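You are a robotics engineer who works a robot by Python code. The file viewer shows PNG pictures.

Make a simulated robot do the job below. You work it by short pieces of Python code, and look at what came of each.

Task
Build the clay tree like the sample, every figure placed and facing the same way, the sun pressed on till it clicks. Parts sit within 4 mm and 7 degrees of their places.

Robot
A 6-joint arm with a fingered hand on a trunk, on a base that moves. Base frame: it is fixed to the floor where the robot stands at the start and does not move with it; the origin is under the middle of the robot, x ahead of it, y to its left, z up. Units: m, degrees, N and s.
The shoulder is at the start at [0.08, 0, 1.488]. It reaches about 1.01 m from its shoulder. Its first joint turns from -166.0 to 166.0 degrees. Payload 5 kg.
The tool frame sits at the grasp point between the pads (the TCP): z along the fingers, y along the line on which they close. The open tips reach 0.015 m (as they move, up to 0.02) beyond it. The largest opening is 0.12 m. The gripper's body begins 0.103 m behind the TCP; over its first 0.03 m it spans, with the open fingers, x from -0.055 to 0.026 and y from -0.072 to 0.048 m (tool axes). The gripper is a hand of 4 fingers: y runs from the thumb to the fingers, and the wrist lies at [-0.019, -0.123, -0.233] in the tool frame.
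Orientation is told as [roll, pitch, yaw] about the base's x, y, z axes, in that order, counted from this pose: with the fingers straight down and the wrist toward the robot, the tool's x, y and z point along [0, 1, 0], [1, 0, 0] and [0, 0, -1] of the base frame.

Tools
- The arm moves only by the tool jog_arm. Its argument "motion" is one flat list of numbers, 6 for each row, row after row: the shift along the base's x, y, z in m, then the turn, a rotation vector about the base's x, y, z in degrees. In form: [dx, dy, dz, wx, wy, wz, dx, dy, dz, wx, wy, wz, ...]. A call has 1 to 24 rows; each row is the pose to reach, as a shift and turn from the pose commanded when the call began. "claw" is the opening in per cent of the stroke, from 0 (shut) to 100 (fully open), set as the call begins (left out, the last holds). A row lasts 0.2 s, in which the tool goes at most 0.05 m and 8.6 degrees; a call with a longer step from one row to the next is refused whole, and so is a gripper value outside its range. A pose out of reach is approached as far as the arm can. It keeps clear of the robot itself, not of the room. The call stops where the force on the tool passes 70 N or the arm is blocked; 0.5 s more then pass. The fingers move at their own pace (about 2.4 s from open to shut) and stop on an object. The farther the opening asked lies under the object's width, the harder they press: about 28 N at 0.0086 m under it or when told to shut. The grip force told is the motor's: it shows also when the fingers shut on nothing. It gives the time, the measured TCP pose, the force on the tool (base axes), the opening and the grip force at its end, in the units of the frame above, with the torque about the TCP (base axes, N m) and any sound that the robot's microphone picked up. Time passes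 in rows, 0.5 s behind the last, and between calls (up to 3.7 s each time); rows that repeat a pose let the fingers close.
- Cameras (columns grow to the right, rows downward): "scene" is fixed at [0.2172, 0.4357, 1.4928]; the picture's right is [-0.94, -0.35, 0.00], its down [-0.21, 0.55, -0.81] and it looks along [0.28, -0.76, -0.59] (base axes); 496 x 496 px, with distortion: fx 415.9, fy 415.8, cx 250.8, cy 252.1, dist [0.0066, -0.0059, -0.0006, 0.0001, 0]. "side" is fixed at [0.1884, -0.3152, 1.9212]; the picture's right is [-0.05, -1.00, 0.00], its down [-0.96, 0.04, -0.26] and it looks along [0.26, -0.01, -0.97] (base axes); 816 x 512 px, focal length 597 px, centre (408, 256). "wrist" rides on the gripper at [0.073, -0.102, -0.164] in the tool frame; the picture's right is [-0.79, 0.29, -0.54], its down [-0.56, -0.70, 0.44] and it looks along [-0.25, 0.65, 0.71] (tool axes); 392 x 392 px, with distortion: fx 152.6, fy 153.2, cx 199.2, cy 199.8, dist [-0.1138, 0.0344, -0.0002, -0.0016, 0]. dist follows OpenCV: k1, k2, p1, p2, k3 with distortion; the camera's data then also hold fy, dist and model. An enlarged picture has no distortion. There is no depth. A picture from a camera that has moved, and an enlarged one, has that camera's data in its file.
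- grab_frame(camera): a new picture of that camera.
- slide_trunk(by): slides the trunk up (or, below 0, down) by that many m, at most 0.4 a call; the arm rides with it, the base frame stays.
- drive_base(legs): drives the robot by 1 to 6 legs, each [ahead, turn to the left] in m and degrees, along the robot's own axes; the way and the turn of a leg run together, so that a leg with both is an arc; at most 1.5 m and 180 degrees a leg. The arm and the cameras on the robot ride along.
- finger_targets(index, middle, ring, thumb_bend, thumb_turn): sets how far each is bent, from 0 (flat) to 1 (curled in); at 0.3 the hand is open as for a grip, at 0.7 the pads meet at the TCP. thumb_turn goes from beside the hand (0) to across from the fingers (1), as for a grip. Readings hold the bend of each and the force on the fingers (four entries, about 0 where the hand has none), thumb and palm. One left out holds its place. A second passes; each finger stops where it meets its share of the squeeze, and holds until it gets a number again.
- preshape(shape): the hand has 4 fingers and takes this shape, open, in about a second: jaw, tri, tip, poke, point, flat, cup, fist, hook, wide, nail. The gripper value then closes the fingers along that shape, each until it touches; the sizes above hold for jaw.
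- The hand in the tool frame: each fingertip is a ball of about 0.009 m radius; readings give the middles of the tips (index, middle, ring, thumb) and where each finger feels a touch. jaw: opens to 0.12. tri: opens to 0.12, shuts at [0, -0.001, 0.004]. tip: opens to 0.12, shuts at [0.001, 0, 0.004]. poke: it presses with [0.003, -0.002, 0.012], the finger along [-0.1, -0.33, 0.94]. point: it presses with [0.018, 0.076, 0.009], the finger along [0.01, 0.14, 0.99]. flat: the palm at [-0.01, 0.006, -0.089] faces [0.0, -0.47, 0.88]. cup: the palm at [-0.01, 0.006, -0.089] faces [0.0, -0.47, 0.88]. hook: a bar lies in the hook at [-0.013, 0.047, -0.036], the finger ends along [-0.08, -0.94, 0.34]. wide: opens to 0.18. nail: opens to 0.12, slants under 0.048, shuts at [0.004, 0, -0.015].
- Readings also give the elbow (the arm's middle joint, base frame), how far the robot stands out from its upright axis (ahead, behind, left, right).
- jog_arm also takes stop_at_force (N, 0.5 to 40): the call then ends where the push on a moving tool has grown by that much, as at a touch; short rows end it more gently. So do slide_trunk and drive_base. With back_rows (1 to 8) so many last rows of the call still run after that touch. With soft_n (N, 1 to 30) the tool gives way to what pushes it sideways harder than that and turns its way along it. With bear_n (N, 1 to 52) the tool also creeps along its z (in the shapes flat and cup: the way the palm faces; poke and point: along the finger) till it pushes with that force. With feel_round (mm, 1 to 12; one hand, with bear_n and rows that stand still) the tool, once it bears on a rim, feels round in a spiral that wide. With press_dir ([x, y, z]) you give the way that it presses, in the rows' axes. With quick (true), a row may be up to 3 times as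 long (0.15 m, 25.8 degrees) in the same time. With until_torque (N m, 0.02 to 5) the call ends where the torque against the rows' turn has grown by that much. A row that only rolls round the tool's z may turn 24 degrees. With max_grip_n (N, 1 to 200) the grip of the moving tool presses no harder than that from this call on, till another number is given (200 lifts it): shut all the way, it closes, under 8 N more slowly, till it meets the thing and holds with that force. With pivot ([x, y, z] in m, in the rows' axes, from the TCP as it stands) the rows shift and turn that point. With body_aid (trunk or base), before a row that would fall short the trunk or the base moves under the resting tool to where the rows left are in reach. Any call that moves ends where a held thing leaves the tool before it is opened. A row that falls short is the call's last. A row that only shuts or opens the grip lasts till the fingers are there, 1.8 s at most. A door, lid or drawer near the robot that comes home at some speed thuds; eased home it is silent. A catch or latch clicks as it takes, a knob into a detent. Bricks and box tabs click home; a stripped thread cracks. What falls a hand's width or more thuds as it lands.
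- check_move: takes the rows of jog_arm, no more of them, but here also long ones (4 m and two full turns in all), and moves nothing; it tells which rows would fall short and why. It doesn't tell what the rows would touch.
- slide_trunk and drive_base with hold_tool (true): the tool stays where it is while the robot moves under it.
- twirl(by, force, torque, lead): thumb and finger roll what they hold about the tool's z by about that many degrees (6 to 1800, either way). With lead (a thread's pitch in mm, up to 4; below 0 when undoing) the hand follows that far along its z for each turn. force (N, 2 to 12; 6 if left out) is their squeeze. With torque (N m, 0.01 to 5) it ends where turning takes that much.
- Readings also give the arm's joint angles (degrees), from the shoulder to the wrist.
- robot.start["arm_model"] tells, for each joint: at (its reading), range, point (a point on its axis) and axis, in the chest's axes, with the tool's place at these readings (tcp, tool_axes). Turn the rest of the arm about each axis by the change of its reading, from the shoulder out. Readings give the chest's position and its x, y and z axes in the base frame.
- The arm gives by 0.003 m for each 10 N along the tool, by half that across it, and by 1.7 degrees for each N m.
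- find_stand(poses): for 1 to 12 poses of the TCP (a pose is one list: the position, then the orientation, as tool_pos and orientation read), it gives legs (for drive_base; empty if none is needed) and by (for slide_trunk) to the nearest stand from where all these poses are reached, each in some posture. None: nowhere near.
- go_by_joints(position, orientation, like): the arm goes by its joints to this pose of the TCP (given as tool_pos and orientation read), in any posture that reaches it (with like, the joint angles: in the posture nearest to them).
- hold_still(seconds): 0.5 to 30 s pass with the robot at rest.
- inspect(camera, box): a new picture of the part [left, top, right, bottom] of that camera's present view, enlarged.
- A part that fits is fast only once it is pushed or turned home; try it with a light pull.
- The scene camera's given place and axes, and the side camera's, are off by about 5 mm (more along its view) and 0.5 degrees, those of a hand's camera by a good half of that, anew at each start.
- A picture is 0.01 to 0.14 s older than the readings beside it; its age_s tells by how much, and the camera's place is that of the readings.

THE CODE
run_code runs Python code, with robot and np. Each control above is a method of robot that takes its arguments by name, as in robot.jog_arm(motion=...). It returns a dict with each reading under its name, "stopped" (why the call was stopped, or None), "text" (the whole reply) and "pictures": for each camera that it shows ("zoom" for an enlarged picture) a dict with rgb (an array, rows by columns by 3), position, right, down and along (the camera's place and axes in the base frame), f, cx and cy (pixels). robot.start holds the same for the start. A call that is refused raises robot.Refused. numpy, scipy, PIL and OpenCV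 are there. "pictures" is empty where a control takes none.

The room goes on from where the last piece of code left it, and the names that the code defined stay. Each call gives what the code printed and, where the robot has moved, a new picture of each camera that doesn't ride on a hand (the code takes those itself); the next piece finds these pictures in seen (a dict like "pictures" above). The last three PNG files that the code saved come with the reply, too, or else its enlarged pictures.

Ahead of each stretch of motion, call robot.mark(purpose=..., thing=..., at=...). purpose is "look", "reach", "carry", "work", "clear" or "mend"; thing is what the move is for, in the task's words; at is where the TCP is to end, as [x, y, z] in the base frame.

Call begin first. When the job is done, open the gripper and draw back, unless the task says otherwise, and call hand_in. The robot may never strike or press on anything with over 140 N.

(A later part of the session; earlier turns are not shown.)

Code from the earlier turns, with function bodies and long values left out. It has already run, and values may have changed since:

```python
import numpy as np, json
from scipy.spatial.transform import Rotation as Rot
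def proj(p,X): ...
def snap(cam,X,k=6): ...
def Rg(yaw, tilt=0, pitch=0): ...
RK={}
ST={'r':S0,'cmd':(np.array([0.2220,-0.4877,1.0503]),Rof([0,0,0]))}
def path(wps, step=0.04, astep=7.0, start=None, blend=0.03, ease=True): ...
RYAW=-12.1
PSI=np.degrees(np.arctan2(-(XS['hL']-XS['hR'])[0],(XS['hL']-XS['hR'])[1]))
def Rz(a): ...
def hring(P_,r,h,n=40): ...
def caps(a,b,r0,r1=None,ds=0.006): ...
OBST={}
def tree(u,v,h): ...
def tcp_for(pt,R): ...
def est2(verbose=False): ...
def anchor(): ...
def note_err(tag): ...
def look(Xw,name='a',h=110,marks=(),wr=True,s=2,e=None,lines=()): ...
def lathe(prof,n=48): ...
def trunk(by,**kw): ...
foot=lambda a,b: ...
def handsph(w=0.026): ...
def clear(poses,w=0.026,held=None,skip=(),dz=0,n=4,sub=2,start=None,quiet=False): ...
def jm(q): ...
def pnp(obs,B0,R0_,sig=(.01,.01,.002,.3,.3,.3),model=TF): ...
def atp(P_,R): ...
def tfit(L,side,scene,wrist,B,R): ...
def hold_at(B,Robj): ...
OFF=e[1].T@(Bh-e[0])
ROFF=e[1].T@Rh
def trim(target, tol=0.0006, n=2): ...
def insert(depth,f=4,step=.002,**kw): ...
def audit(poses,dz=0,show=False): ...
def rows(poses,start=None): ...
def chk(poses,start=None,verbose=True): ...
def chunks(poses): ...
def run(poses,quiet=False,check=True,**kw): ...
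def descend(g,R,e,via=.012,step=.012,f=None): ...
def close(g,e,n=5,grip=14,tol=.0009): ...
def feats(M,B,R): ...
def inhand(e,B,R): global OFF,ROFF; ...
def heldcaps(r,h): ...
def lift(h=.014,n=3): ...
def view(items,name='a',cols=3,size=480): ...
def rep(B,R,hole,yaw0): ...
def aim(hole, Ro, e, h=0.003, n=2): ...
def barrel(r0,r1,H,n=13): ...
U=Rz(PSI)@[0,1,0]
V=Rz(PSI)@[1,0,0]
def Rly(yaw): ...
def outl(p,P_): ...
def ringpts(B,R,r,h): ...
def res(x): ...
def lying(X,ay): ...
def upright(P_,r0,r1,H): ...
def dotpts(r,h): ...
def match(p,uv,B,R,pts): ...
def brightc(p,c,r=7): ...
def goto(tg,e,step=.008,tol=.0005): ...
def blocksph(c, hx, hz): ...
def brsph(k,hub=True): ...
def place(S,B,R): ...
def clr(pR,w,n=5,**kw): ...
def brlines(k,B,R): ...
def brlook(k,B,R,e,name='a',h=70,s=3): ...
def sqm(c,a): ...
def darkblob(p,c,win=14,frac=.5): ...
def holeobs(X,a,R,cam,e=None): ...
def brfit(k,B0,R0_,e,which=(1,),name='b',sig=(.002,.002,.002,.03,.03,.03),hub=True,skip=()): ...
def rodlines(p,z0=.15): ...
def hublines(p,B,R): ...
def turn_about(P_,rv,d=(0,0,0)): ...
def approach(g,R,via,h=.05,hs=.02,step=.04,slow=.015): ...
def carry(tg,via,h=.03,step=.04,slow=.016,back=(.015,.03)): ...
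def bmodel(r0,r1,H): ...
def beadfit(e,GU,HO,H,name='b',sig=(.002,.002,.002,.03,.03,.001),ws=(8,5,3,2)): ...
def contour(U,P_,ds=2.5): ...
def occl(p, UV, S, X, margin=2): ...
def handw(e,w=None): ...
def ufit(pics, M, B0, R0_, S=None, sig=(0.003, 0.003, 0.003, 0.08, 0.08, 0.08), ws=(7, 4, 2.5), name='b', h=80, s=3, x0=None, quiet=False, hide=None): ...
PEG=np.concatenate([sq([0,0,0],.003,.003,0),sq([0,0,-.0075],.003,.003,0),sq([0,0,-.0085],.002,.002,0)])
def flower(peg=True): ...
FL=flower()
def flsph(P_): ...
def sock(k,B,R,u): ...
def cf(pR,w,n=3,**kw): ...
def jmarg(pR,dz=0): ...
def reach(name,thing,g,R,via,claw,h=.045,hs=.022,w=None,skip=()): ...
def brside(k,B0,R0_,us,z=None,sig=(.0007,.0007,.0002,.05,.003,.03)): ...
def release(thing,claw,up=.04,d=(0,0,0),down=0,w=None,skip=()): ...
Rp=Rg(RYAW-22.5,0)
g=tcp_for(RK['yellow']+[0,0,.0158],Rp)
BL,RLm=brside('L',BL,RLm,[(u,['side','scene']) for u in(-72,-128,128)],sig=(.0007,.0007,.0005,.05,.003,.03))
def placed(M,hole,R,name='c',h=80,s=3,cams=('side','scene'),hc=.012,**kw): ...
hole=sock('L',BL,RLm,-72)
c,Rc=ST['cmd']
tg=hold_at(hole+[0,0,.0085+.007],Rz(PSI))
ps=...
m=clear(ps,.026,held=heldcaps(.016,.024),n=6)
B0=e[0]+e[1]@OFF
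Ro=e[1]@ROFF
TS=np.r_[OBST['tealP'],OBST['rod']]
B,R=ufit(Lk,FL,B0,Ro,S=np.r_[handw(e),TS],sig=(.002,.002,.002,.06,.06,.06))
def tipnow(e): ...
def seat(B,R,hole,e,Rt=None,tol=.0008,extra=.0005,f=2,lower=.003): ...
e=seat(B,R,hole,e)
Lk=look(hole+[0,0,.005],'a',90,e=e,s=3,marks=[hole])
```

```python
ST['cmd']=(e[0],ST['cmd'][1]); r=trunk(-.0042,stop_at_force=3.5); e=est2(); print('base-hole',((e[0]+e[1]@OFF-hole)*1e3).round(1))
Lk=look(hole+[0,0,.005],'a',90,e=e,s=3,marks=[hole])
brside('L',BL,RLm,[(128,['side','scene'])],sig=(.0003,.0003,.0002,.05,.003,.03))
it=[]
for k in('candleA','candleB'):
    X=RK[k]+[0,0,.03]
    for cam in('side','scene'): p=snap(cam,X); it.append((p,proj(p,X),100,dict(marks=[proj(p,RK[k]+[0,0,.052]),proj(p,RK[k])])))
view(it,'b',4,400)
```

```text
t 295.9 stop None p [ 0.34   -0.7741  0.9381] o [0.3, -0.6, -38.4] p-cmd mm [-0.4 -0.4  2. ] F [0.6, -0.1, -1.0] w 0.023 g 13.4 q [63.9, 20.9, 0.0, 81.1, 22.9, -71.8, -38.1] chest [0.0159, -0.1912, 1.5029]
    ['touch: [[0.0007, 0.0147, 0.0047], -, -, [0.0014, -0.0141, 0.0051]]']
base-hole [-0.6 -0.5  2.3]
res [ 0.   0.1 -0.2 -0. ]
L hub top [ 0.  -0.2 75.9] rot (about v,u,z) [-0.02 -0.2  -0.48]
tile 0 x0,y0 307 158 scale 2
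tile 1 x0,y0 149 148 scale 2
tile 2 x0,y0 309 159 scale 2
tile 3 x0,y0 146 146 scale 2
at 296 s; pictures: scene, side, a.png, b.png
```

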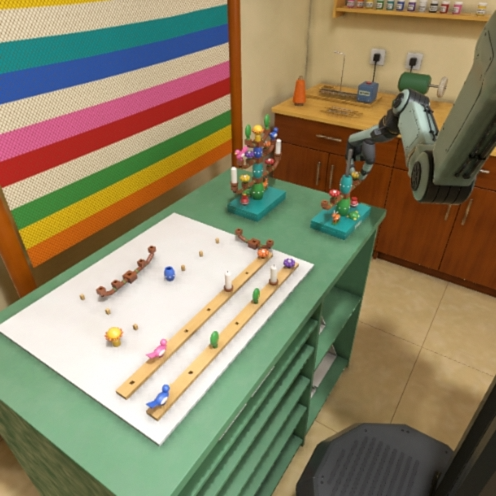

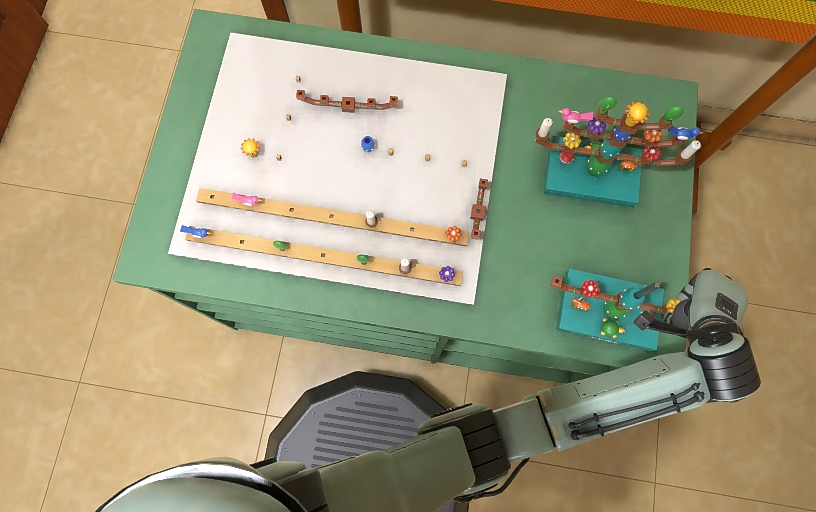

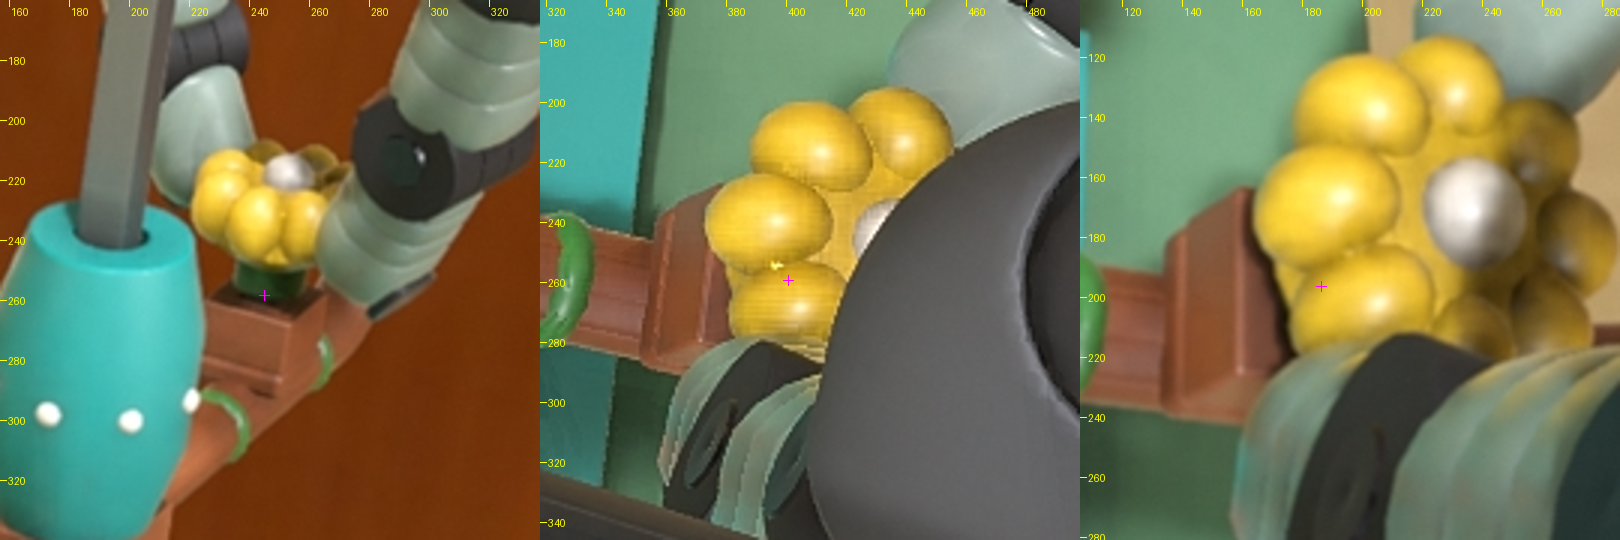

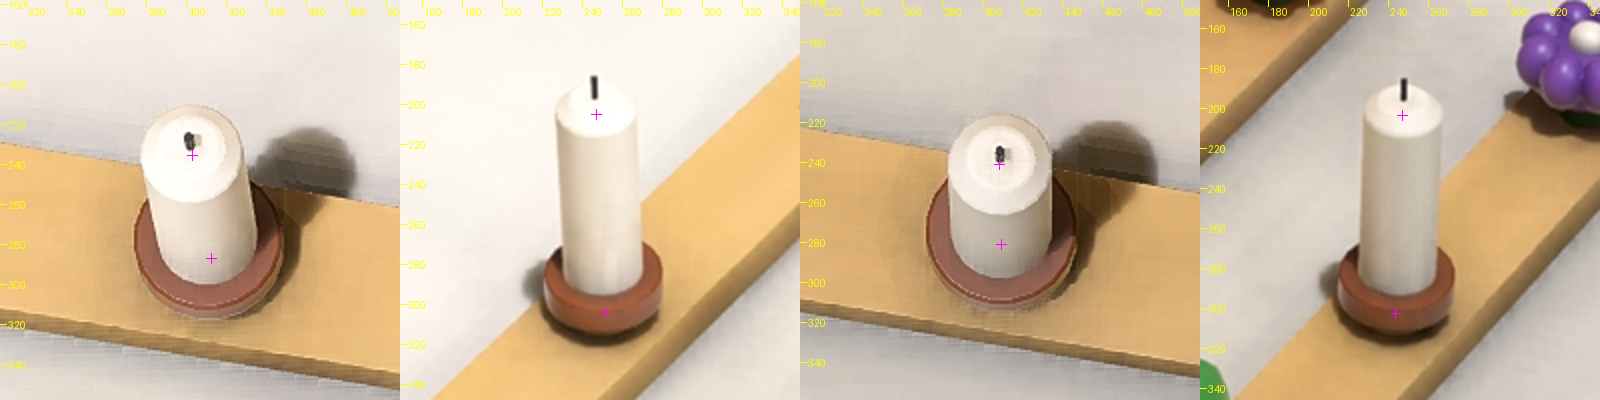

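```python
OBST['yellowP']=flsph(hole)
def cansph(P_): return np.r_[caps(P_+[0,0,.012],P_+[0,0,.05],.0085),[[*(P_+[0,0,.058]),.004],[*(P_+[0,0,.007]),.012]]]
for k in('candleA','candleB'): OBST[k]=cansph(RK[k])
for dy in(-45,-20,0,20):
  for tilt in(-10,0,10):
    s=''
    for k in('candleA','candleB'):
        R=Rg(RYAW+dy,tilt); a=(tcp_for(RK[k]+[0,0,.04],R),R); s+=' | %s %d/%d %s'%(k[-1],jmarg(a),jmarg(a,.045),cf(a,.032,1,skip=(('itip',k),('ttip',k))))
    for u in(128,-128):
        R=Rg(PSI+dy,tilt); b=(tcp_for(sock('L',BL,RLm,u)+[0,0,.04],R),R); s+=' | %d: %d/%d %s'%(u,jmarg(b),jmarg(b,.045),cf(b,.032,1))
    print(dy,tilt,s)
```

```text
-45 -10  | A 20/21 curl-candleA 11 | B 6/7 curl-candleB 11 | 128: 16/14 itip-LP 33 | -128: 40/39 itip-LP 33
-45 0  | A 15/16 curl-candleA 12 | B 2/2 curl-candleB 12 | 128: 15/13 itip-LP 33 | -128: 41/40 itip-LP 33
-45 10  | A 10/11 curl-candleA 14 | B -3/-2 curl-candleB 14 | 128: 14/12 itip-LP 33 | -128: 43/42 itip-LP 33
-20 -10  | A 14/14 curl-candleA 11 | B 1/1 curl-candleB 11 | 128: 15/13 itip-LP 34 | -128: 42/41 itip-LP 34
-20 0  | A 11/11 curl-candleA 12 | B -2/-1 curl-candleB 12 | 128: 17/15 itip-LP 34 | -128: 40/46 itip-LP 34
-20 10  | A 8/8 curl-candleA 14 | B -3/-2 curl-candleB 14 | 128: 19/18 itip-LP 34 | -128: 37/43 itip-LP 34
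0 -10  | A 10/11 curl-candleA 11 | B -2/-1 curl-candleB 11 | 128: 17/15 itip-LP 34 | -128: 37/44 itip-LP 34
0 0  | A 10/10 curl-candleA 12 | B -1/0 curl-candleB 12 | 128: 21/20 itip-LP 34 | -128: 33/40 itip-LP 34
0 10  | A 10/10 curl-candleA 14 | B 1/1 curl-candleB 14 | 128: 22/24 itip-LP 34 | -128: 32/20 itip-LP 34
20 -10  | A 10/10 curl-candleA 11 | B -1/0 curl-candleB 11 | 128: 21/20 itip-LP 34 | -128: 30/36 itip-LP 34
20 0  | A 12/12 curl-candleA 12 | B 3/3 curl-candleB 12 | 128: 18/24 itip-LP 34 | -128: 28/19 itip-LP 34
20 10  | A 14/15 curl-candleA 14 | B 6/7 curl-candleB 14 | 128: 12/18 itip-LP 34 | -128: -99/-99 itip-LP 34
at 296 s; pictures: none, as the robot has not moved
```

```python
anchor(); c,Rc=ST['cmd']; robot.mark(purpose='clear',thing='yellow flower',at=list(map(float,c+[0,0,.04])))
run([(c,Rc)],claw=38,check=False,quiet=True); trunk(.04); c,Rc=ST['cmd']
Rp=Rg(RYAW-20,0); g=tcp_for(RK['candleA']+[0,0,.04],Rp)
e=reach('candleA','candle',g,Rp,[(tree(-.075,.09,.165),Rc),(tree(.04,.115,.17),Rc),(np.array([.54,-.38,.97]),Rp)],30,h=.05,hs=.03)
Lk=look(RK['candleA']+[0,0,.035],'a',110,e=e,lines=[hring(RK['candleA'],8,52)])
BL,RLm=brside('L',BL,RLm,[(u,['side']) for u in(-128,128)],sig=(.0003,.0003,.0002,.05,.003,.03))
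placed(flower(False),sock('L',BL,RLm,-72),RLm,S=TS);
```

```text
t 298.5 stop None p [ 0.3393 -0.7745  0.9769] o [0.3, -0.6, -38.4] p-cmd mm [-1.  -1.6 -1.5] F [-0.4, 0.1, -0.5] w 0.0454 g 0.1 q [63.9, 21.0, 0.0, 81.2, 22.8, -72.0, -38.0] chest [0.0159, -0.1916, 1.54]
clearance [('itip-candleA', 15, 20), ('ttip-candleA', 16, 20), ('ttip-yellowP', 29, 0), ('index-candleA', 33, 20)]
rows 22 margin 10.5 at 20 qmin [-11.  -5.  74. -21. -73. -36.] qmax [ 62.  28. 111.  22. -60.  37.] maxstep 6.0
t 303.0 stop None p [ 0.5508 -0.2605  0.8915] o [0.0, 0.1, -32.2] p-cmd mm [ 0.1 -1.1 -2.1] F [0.4, 1.1, 0.0] w 0.036 g 0.0 q [-10.4, -5.3, 0.0, 100.8, -20.4, -64.3, 35.2] chest [0.016, -0.1911, 1.5399]
    ["joints allow a turn about the tool's z of: [100.0, -180.0]"]
screw shift mm [0.16 0.69 0.1 ]
above candleA est-cmd mm [ 0.6 -0.5 -1.5] deg [ 0.02  0.08 -0.15]
res [-0.1  0.1 -0.   0.1]
L hub top [ 0.1 -0.3 75.9] rot (about v,u,z) [-0.03 -0.19 -0.25]
  placed: vs socket mm [ 0.1 -0.1 -0.2] rot vs tree [-0.5 -0.1 -0.8]
at 303 s; pictures: scene, side, a.png, c.png
```

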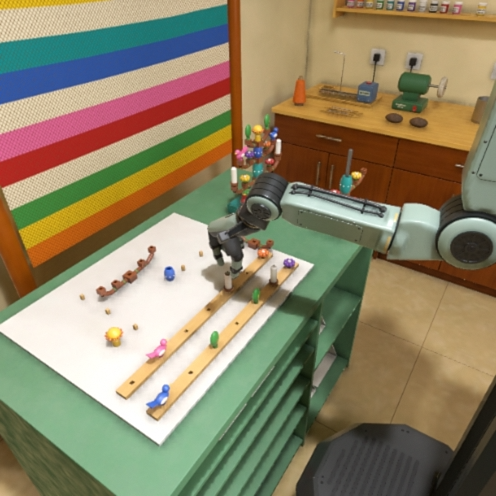

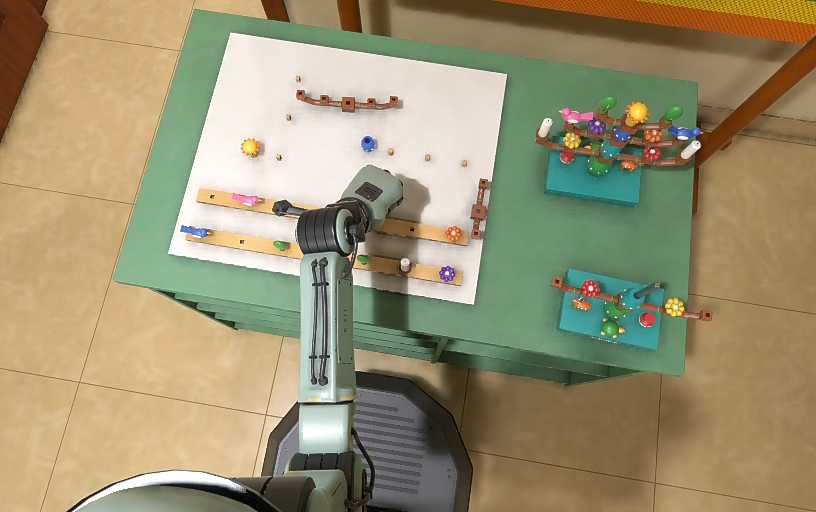

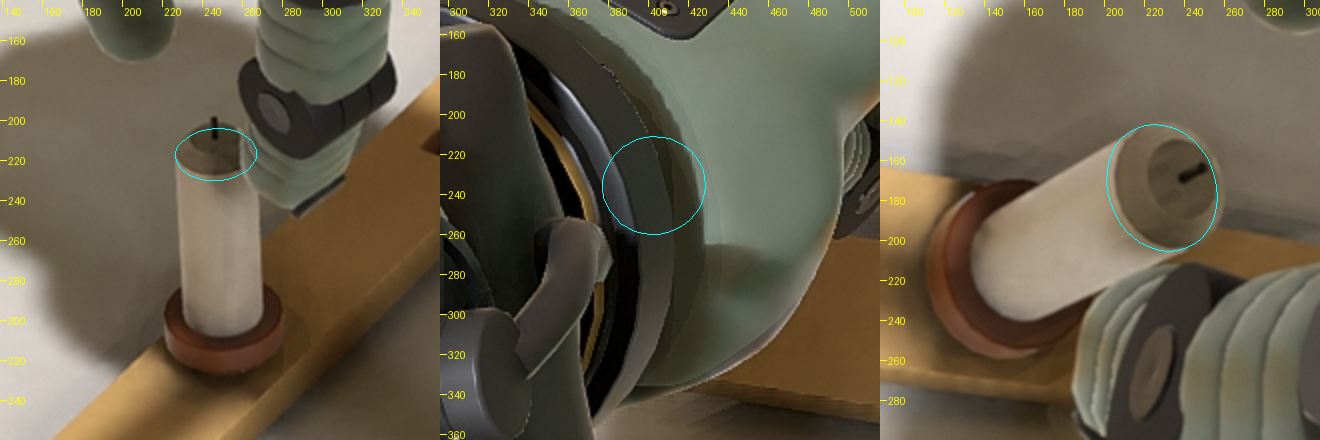

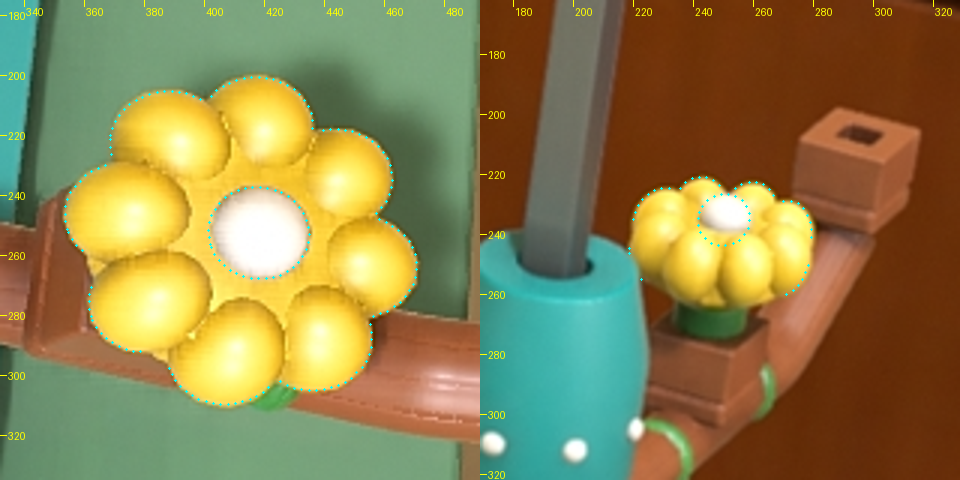

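```python
def candle(peg=True,rh=11.8,h0=4,h1=10):
    M=[(lathe([(8,10),(8,52),(5.2,56)],40),False),(lathe([(rh-.6,h0),(rh,h0+.6),(rh,h1-.6),(rh-.6,h1)],40),False),(lathe([(7,0),(9,h0)],24),False,[]),(lathe([(.6,56),(.6,62)],8),False,[])]
    return M+([(PEG,False,['scene'],1.5)] if peg else [])
for par in((11.8,4,10),(12,4,10),(12,3,9),(11.5,3.5,10)):
    print(par,end=' '); ufit({'side':it[2][0],'scene':it[3][0]},candle(False,*par),RK['candleB'],Rz(RYAW),sig=(.001,.001,.0001,.005,.005,.001),name='c',h=90)
e=descend(g,Rp,e); e=close(g,e,n=5)
Lk=look(RK['candleA']+[0,0,.03],'a',90,e=e,s=3)
B,R=ufit({k:Lk[k] for k in('scene','wrist')},candle(False),RK['candleA'],Rz(RYAW),S=handw(e),sig=(.002,.002,.0003,.08,.08,.001),h=100)
```

```text
(11.8, 4, 10) shift mm [ 0.3  -0.13  0.05] rot [ 0.  -0.5 -0. ] res [(107, 0.1, 0.7), (112, 0.1, 0.4)]
(12, 4, 10) shift mm [ 0.19 -0.1   0.05] rot [ 0.1 -0.4 -0. ] res [(107, 0.3, 0.5), (112, 0.2, 0.4)]
(12, 3, 9) shift mm [ 0.22 -0.07 -0.03] rot [ 0.1 -0.4 -0. ] res [(108, 0.2, 0.5), (126, -0.0, 0.5)]
(11.5, 3.5, 10) shift mm [ 0.38 -0.47  0.04] rot [-0.3 -0.6 -0. ] res [(107, 0.0, 0.9), (112, 0.1, 0.5)]
screw shift mm [0.24 0.17 0.1 ]
at grasp est-cmd mm [-1.3  0.7  1.2] deg [-0.    0.15 -0.08]
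t 305.6 stop None p [ 0.55   -0.2592  0.8622] o [0.0, 0.1, -32.2] p-cmd mm [-1.9  0.9 -0.3] F [-0.6, 0.0, 0.0] w 0.0107 g 14.0 q [-10.5, -5.2, 0.0, 95.7, -21.4, -59.8, 37.3] chest [0.016, -0.1912, 1.5399]
    ['mean force: [0.17, 0.11, 0.34]', 'touch: [[0.0009, 0.0084, 0.0049], -, -, [0.0013, -0.007, 0.0032]]', "joints allow a turn about the tool's z of: [140.0, -190.0]"]
[0.0015, 0.0147, 0.0048] [-0.0003, -0.0155, 0.0031] [12.9, 0.0, 0.0, 0.0, 12.8, 0.0]
shift mm [-0.25  0.19  0.39] rot [1.6 1.8 0. ] res [(52, -0.3, 0.7), (93, -0.1, 0.4)]
at 306 s; pictures: scene, side, c.png, a.png, b.png
```

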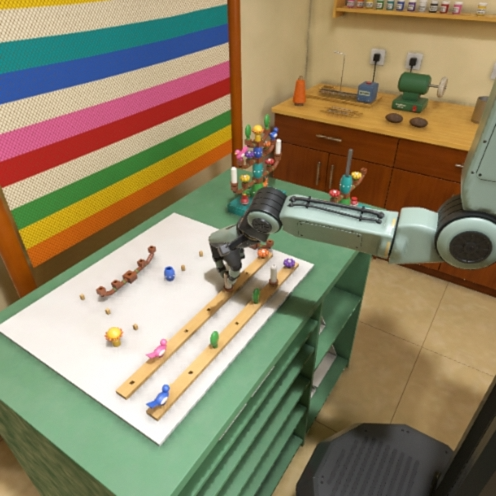

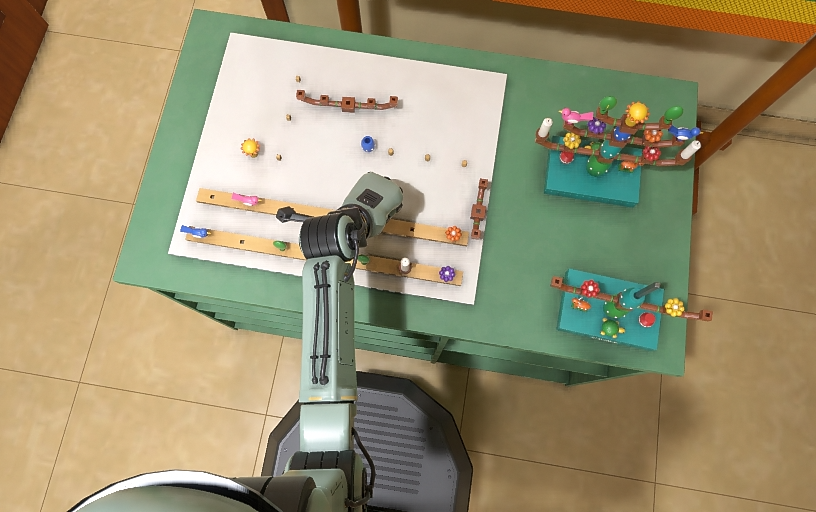

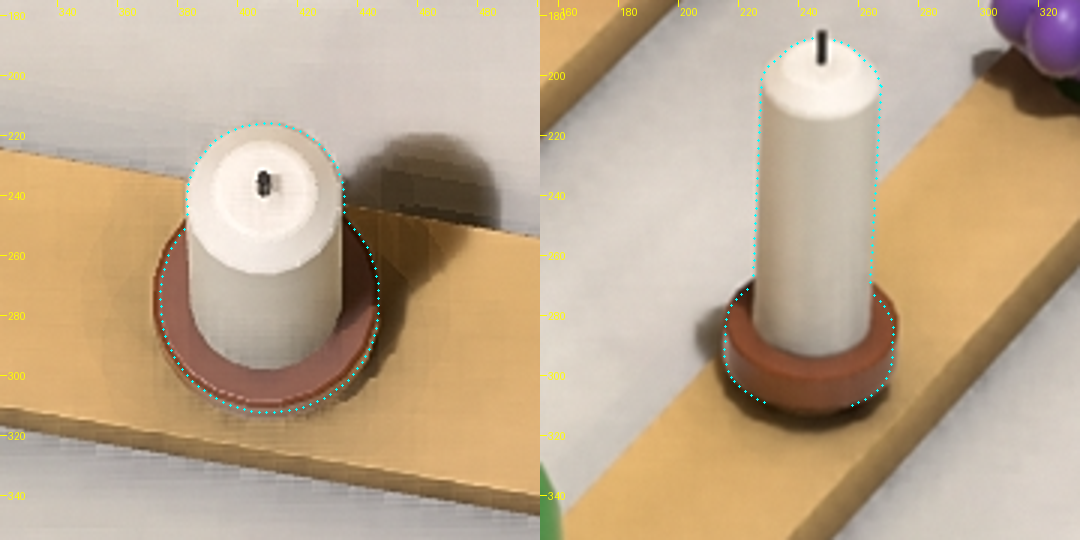

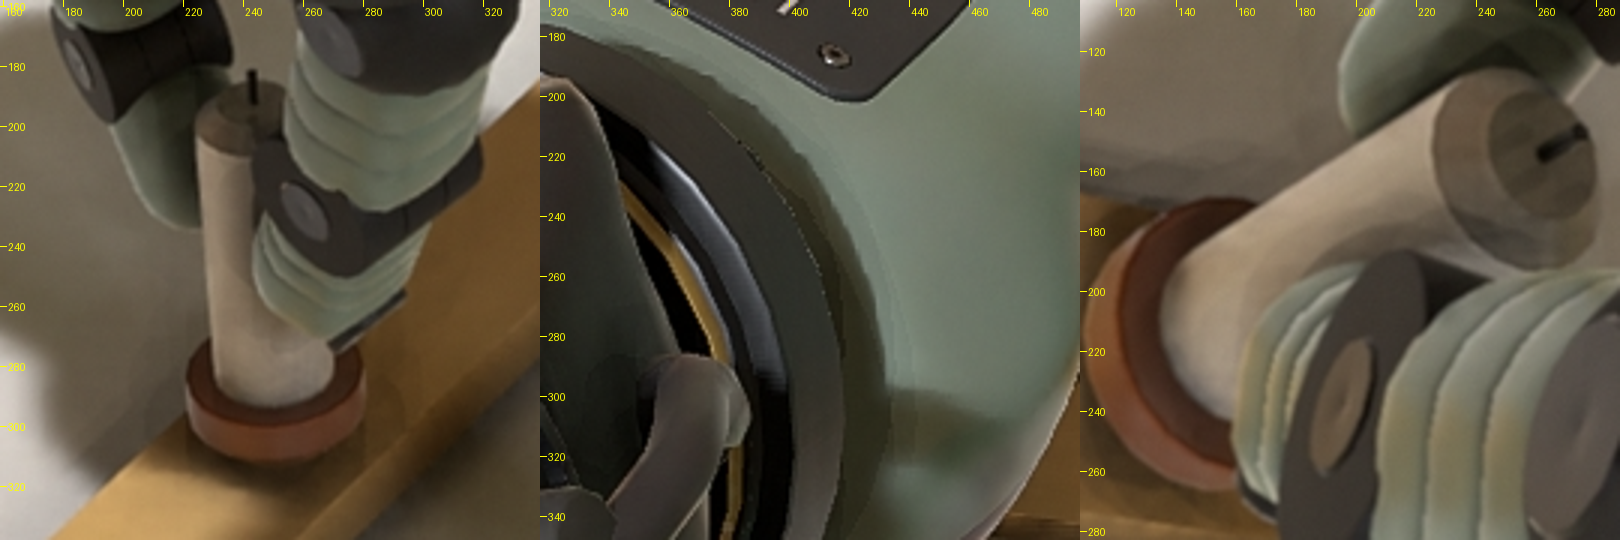

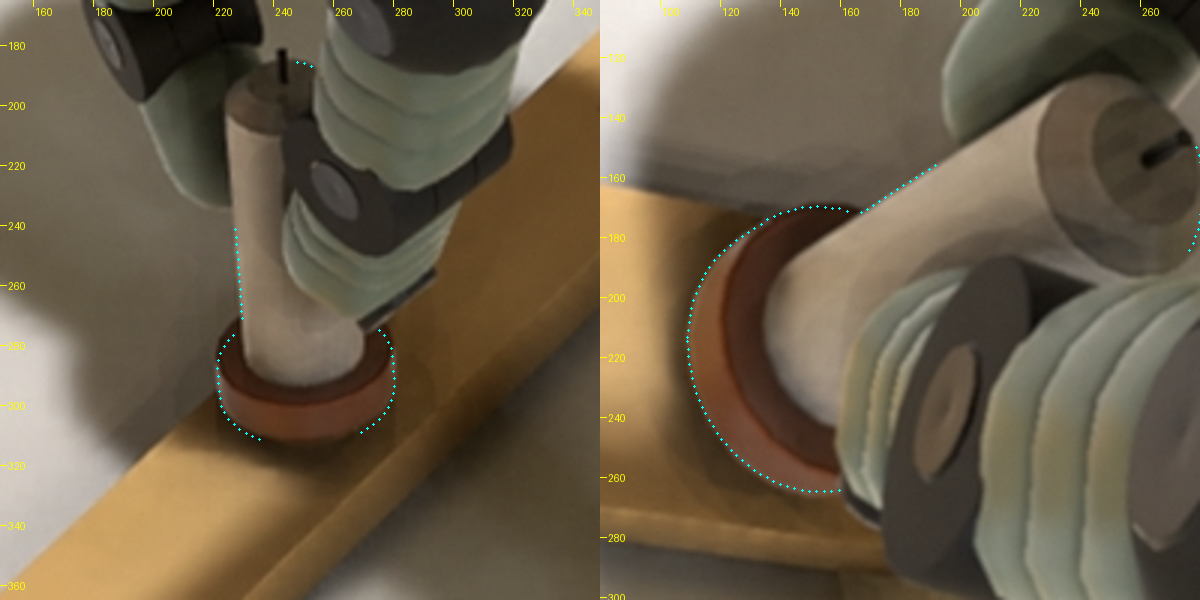

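```python
def handw(e,w=None,drop=('cam','itip','index')):
    w=ST['r']['gripper_width'] if w is None else w; H=handsph(w); v=np.concatenate([H[k] for k in H if k not in drop]); return np.c_[e[0]+v[:,:3]@e[1].T,v[:,3]]
CA=candle(True,12,3.5,10.3)
inhand(e,B,R); del OBST['candleA']; OBST['LP']=place(brsph('L'),BL,RLm); hole=sock('L',BL,RLm,-128)
robot.mark(purpose='carry',thing='candle',at=list(map(float,hole+[0,0,.044])))
lift(.014,3); c,Rc=ST['cmd']
tg=hold_at(hole+[0,0,.0085+.007],Rz(PSI))
ps=carry(tg,[(c+[0,-.01,.06],Rc),(np.array([.52,-.48,1.01]),tg[1]),(tree(.02,.11,.195),tg[1]),(tree(-.115,.08,.195),tg[1])],h=.03,back=V[:2]*.022)
m=clear(ps,.016,held=heldcaps(.012,.055),n=6); assert audit(ps) and m>.003
run(ps); e=note_err('candle over socket')
B0=e[0]+e[1]@OFF; Ro=e[1]@ROFF
Lk=look(B0+[0,0,.015],'a',110,e=e,s=2,marks=[hole])
B,R=ufit(Lk,CA,B0,Ro,S=np.r_[handw(e),TS],sig=(.002,.002,.002,.06,.06,.03),h=110); rep(B,R,hole,PSI)
```

```text
grip 13.8 0.0099 [12.9, 0.0, 0.0, 0.0, 12.9, 0.0]
clearance [('held-LP', 6, 21), ('held-rack1', 24, 0), ('held-mat', 34, 0), ('held-yellowP', 36, 21), ('held-table', 43, 0), ('ttip-LP', 45, 21)]
rows 23 margin 10.6 at 0 qmin [ -9.  -5.  70. -19. -75. -46.] qmax [ 67.  32. 114.  27. -67.  33.] maxstep 6.0
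t 311.5 stop None p [ 0.326  -0.8256  0.9876] o [-0.3, -2.3, -35.1] p-cmd mm [-0.6 -0.6 -0.6] F [-0.3, -0.7, 0.2] w 0.01 g 14.1 q [67.4, 28.2, 0.0, 71.0, 27.3, -70.4, -46.1] chest [0.0161, -0.1915, 1.5399]
    ['touch: [[0.0019, 0.008, 0.0052], -, -, [0.0005, -0.0069, 0.003]]', "joints allow a turn about the tool's z of: [140.0, -50.0]"]
screw shift mm [0.49 0.   0.07]
candle over socket est-cmd mm [-0.3 -0.7 -0. ] deg [ 0.03 -0.13  0.1 ]
shift mm [-0.35  0.24  0.15] rot [-0.1  0.8 -0.9] res [(90, 0.2, 0.7), (115, -0.4, 0.7), (134, 0.4, 0.5)]
tip-hole mm [-0.7 -0.4  7.1] rot err [-0.1  0.6 -0.8]
at 312 s; pictures: scene, side, a.png, b.png
```

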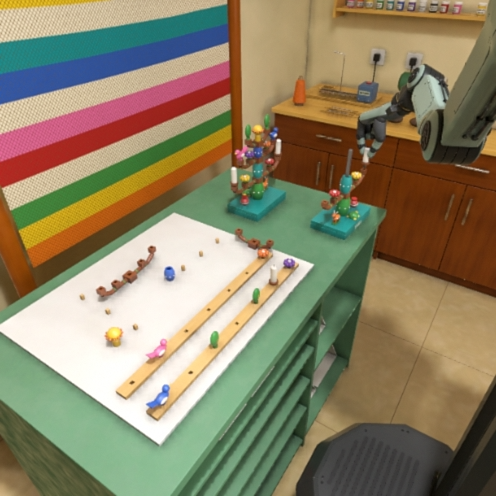

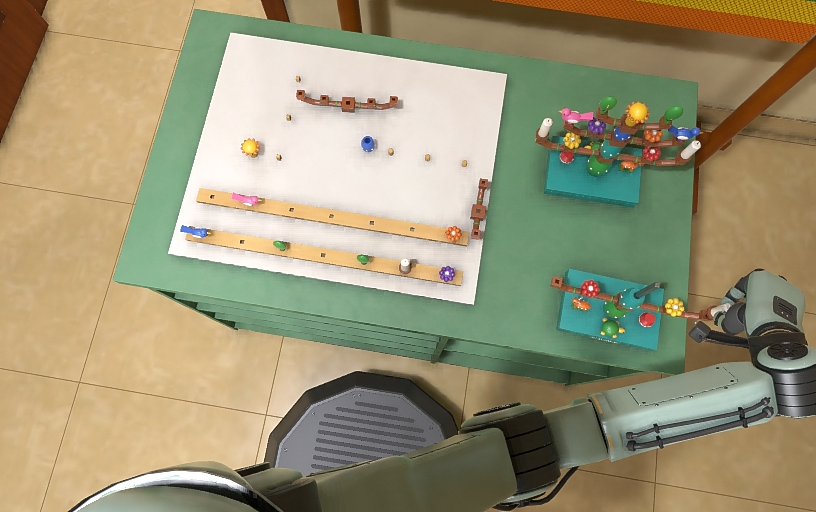

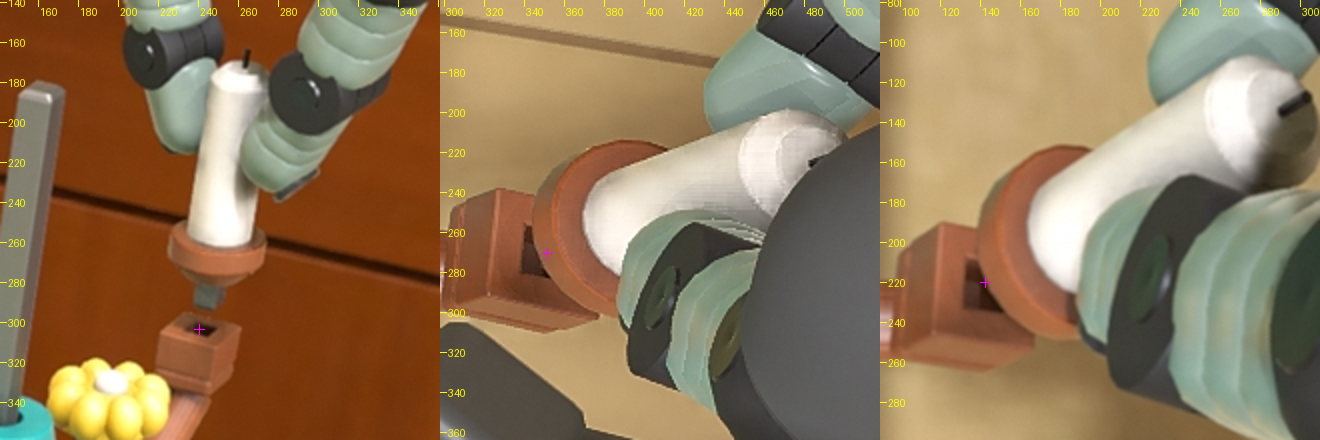

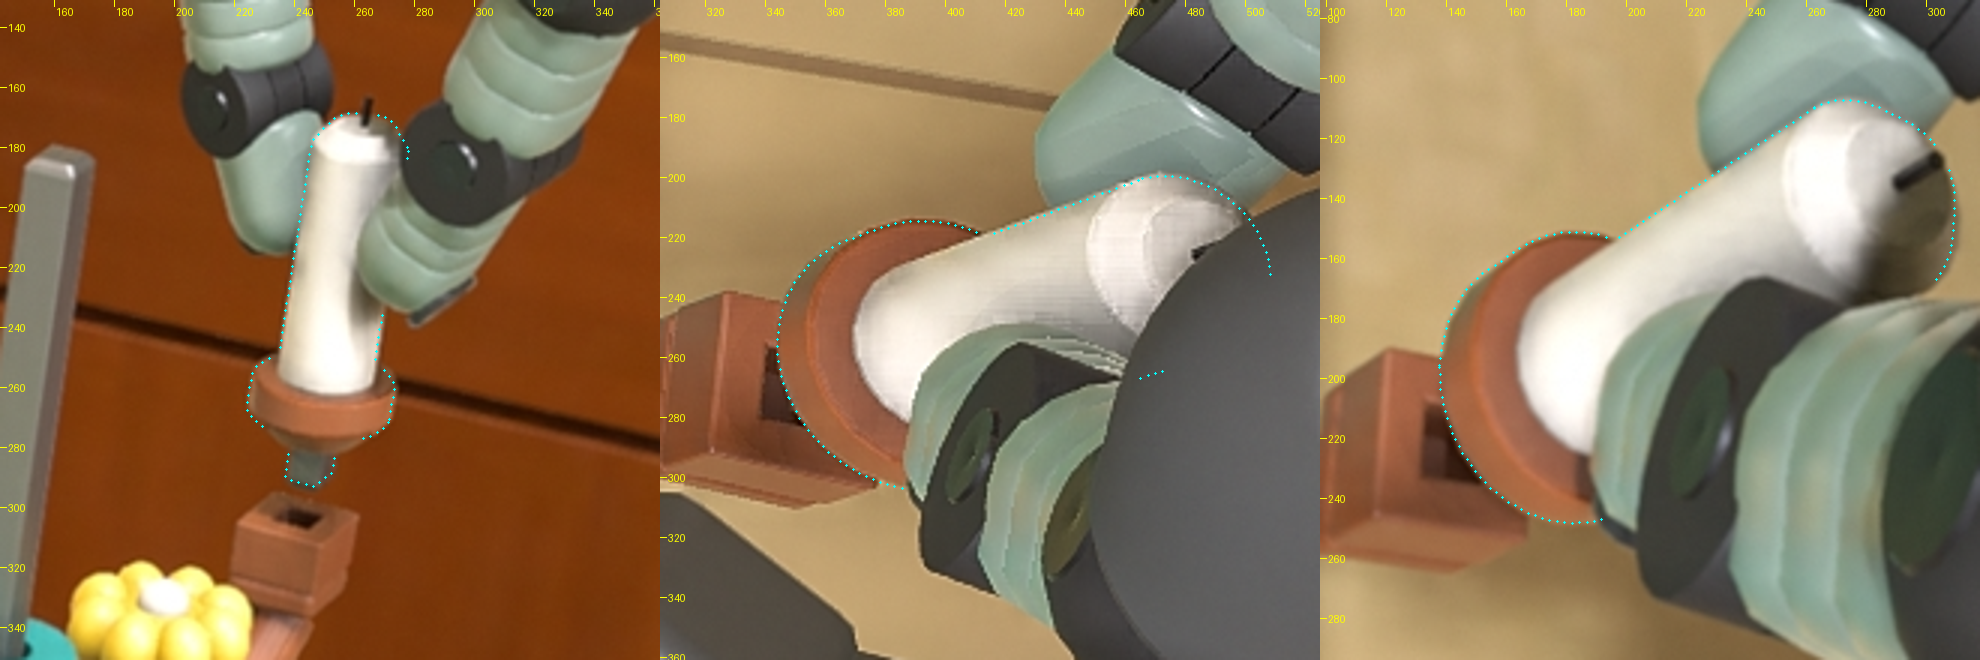

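```python
e=seat(B,R,hole,e,tol=.001,extra=.001,f=3.5)
Lk=look(hole+[0,0,.01],'a',90,e=e,s=3,marks=[hole])
brside('L',BL,RLm,[(128,['side','scene'])],sig=(.0003,.0003,.0002,.05,.003,.03));
```

```text
t 313.1 stop None p [ 0.3249 -0.8256  0.9719] o [-0.4, -2.4, -35.2] p-cmd mm [-1.7 -0.6  0.3] F [0.1, -0.5, 0.1] w 0.01 g 14.3 q [67.4, 28.2, 0.0, 70.7, 27.3, -70.2, -46.2] chest [0.0151, -0.1899, 1.5264]
    ['touch: [[0.0018, 0.0082, 0.0044], -, -, [0.0011, -0.0073, 0.0032]]']
base-hole [-1.   0.   0.4]
res [ 0.1  0.2 -0.3 -0. ]
L hub top [ 0.1 -0.3 75.9] rot (about v,u,z) [ 0.37 -0.08 -0.56]
at 313 s; pictures: scene, side, a.png
```

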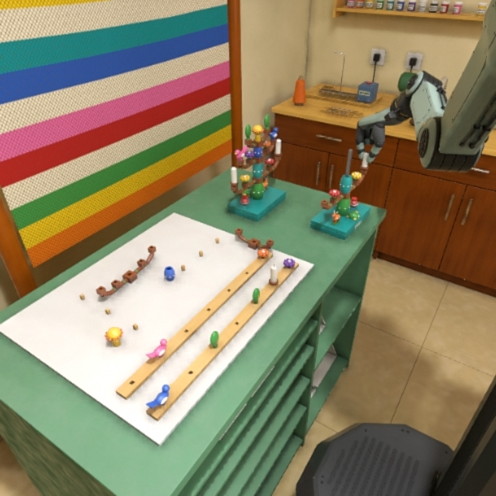

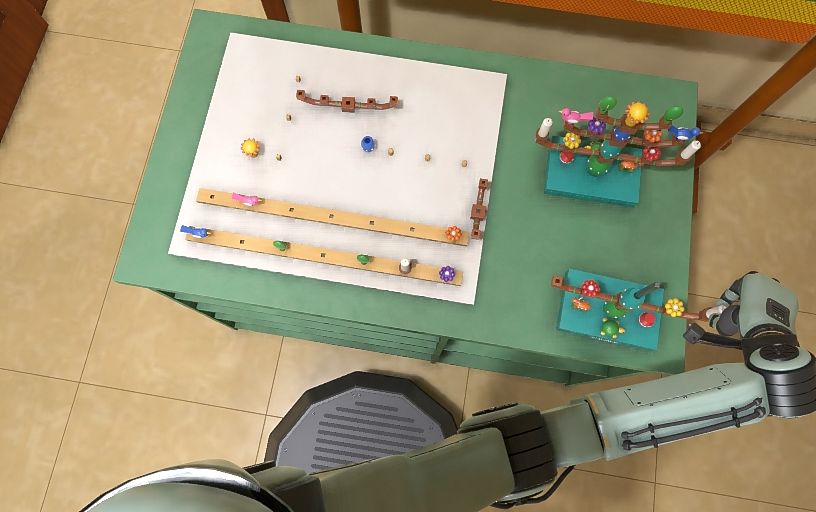

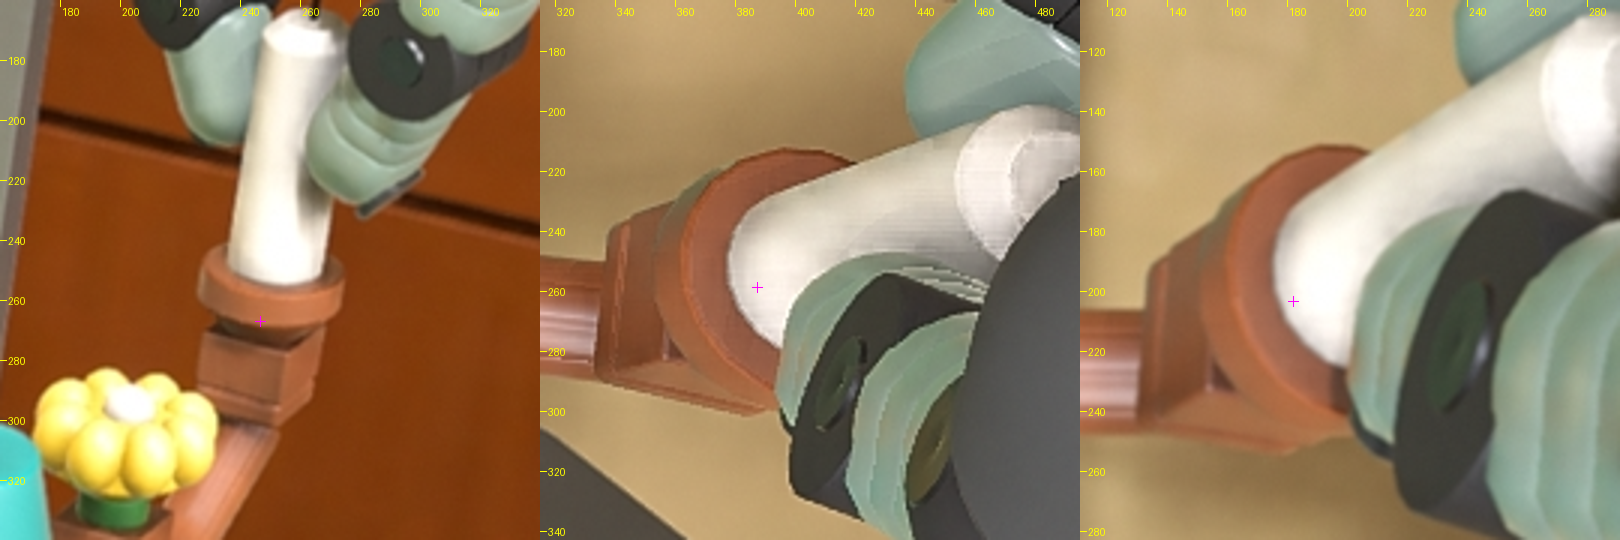

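```python
OBST['candleAP']=cansph(hole)
release('candle',31,up=.048); c,Rc=ST['cmd']
Rp=Rg(RYAW-45,-12); g=tcp_for(RK['candleB']+[0,0,.04],Rp)
e=reach('candleB','candle',g,Rp,[(tree(-.11,.085,.195),Rc),(tree(.03,.115,.19),Rc),(np.array([.50,-.45,.99]),Rg(-52,-8))],30,h=.05,hs=.03)
Lk=look(RK['candleB']+[0,0,.035],'a',110,e=e,lines=[hring(RK['candleB'],8,52)])
BL2,RL2=brside('L',BL,RLm,[(128,['side'])],sig=(.0003,.0003,.0002,.05,.003,.03))
placed(candle(False,12,3.5,10.3),sock('L',BL2,RL2,-128),RL2,hc=.025,h=110,s=2);
```

```text
clearance [('itip-candleAP', 8, 1), ('curl-candleAP', 11, 0), ('ttip-candleAP', 11, 0), ('index-candleAP', 15, 0)]
clearance [('itip-candleB', 15, 19), ('ttip-candleB', 16, 19), ('ttip-candleAP', 19, 0), ('itip-candleAP', 31, 0)]
rows 21 margin 7.6 at 19 qmin [-12.  -8.  73. -37. -91. -41.] qmax [ 65.  32. 115.  25. -72.  56.] maxstep 8.0
t 320.2 stop None p [ 0.457  -0.3215  0.8918] o [-12.1, 0.0, -56.9] p-cmd mm [ 0.8 -1.  -1.8] F [0.0, -0.5, 1.0] w 0.0353 g 0.0 q [-12.1, -8.6, 0.0, 106.0, -36.9, -85.6, 52.8] chest [0.0151, -0.1897, 1.5264]
    ["joints allow a turn about the tool's z of: [50.0, -140.0]"]
screw shift mm [-0.09 -0.23 -0.03]
above candleB est-cmd mm [ 0.3  0.  -1.6] deg [-0.05  0.08  0.15]
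res [0. 0.]
L hub top [ 0.1 -0.3 75.9] rot (about v,u,z) [-0.24 -0.25 -0.62]
  placed: vs socket mm [0.3 0.3 0.8] rot vs tree [-0.2 -0.  -1.9]
at 320 s; pictures: scene, side, a.png, c.png
```

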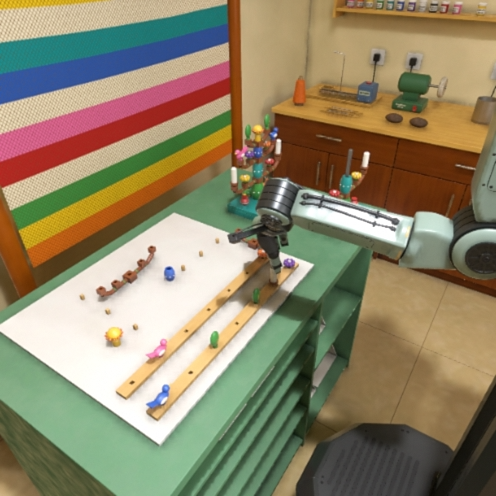

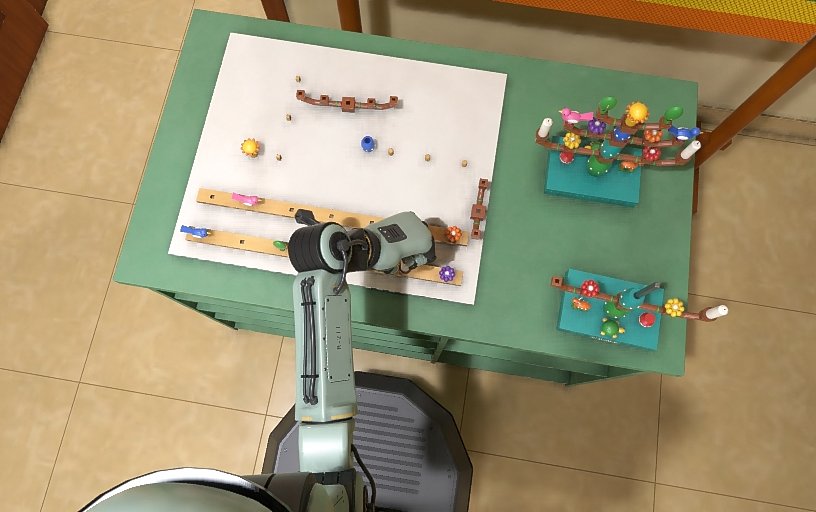

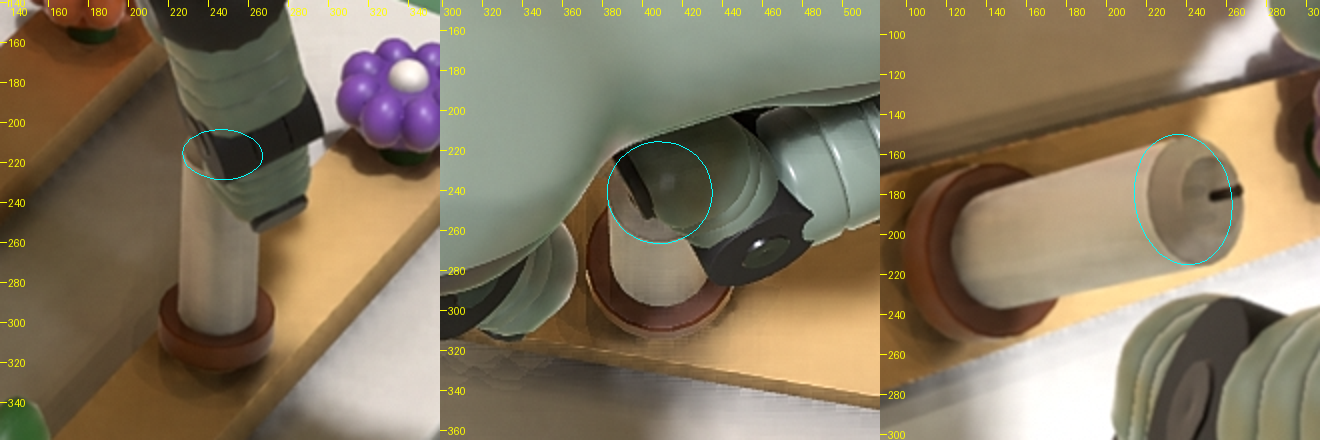

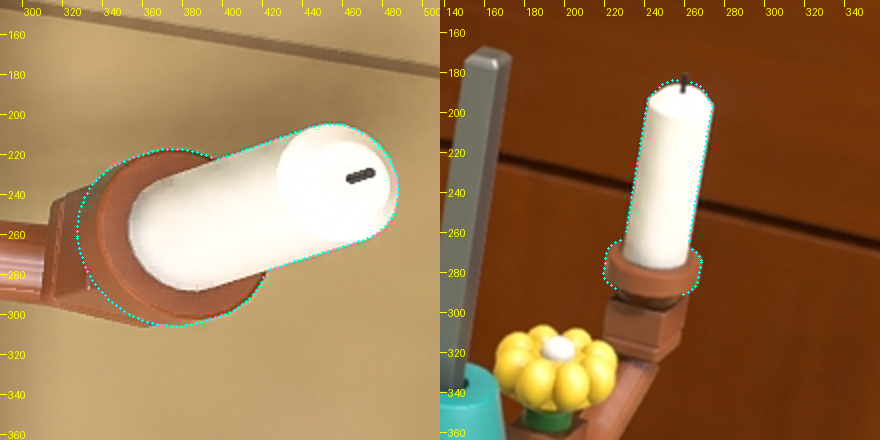

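```python
BL,RLm=brside('L',BL,RLm,[(128,['side','scene'])],sig=(.0003,.0003,.0002,.05,.003,.03))
e=descend(g,Rp,e); e=close(g,e,n=5)
Lk=look(RK['candleB']+[0,0,.03],'a',90,e=e,s=3)
B,R=ufit({k:Lk[k] for k in('scene','wrist')},candle(False,12,3.5,10.3),RK['candleB'],Rz(RYAW),S=handw(e),sig=(.002,.002,.0003,.08,.08,.001),h=100)
```

```text
res [ 0.7 -0.2  0.3  0.6]
L hub top [ 0.1 -0.1 75.9] rot (about v,u,z) [ 0.13 -0.14 -0.55]
screw shift mm [-0.19 -0.62 -0.07]
at grasp est-cmd mm [0.7 0.3 0.1] deg [-0.08  0.11  0.23]
t 323.4 stop None p [ 0.4573 -0.3199  0.8633] o [-12.1, 0.0, -56.9] p-cmd mm [ 1.1  0.6 -0.3] F [-0.4, -0.5, -0.6] w 0.0091 g 13.9 q [-12.1, -8.4, 0.0, 101.1, -37.2, -81.7, 55.6] chest [0.0151, -0.1896, 1.5264]
    ['mean force: [0.14, -0.12, 0.18]', 'touch: [[0.0011, 0.0059, 0.0048], -, -, [0.0, -0.0112, 0.003]]', "joints allow a turn about the tool's z of: [60.0, -160.0]"]
[0.0025, 0.0106, 0.0042] [0.0001, -0.018, 0.0032] [13.6, 0.1, 0.0, 0.1, 13.5, 0.0]
shift mm [-0.75  0.37  0.76] rot [-0.5 -1.7 -0. ] res [(50, 0.0, 1.2), (137, 0.4, 1.2)]
at 323 s; pictures: scene, side, a.png, b.png
```

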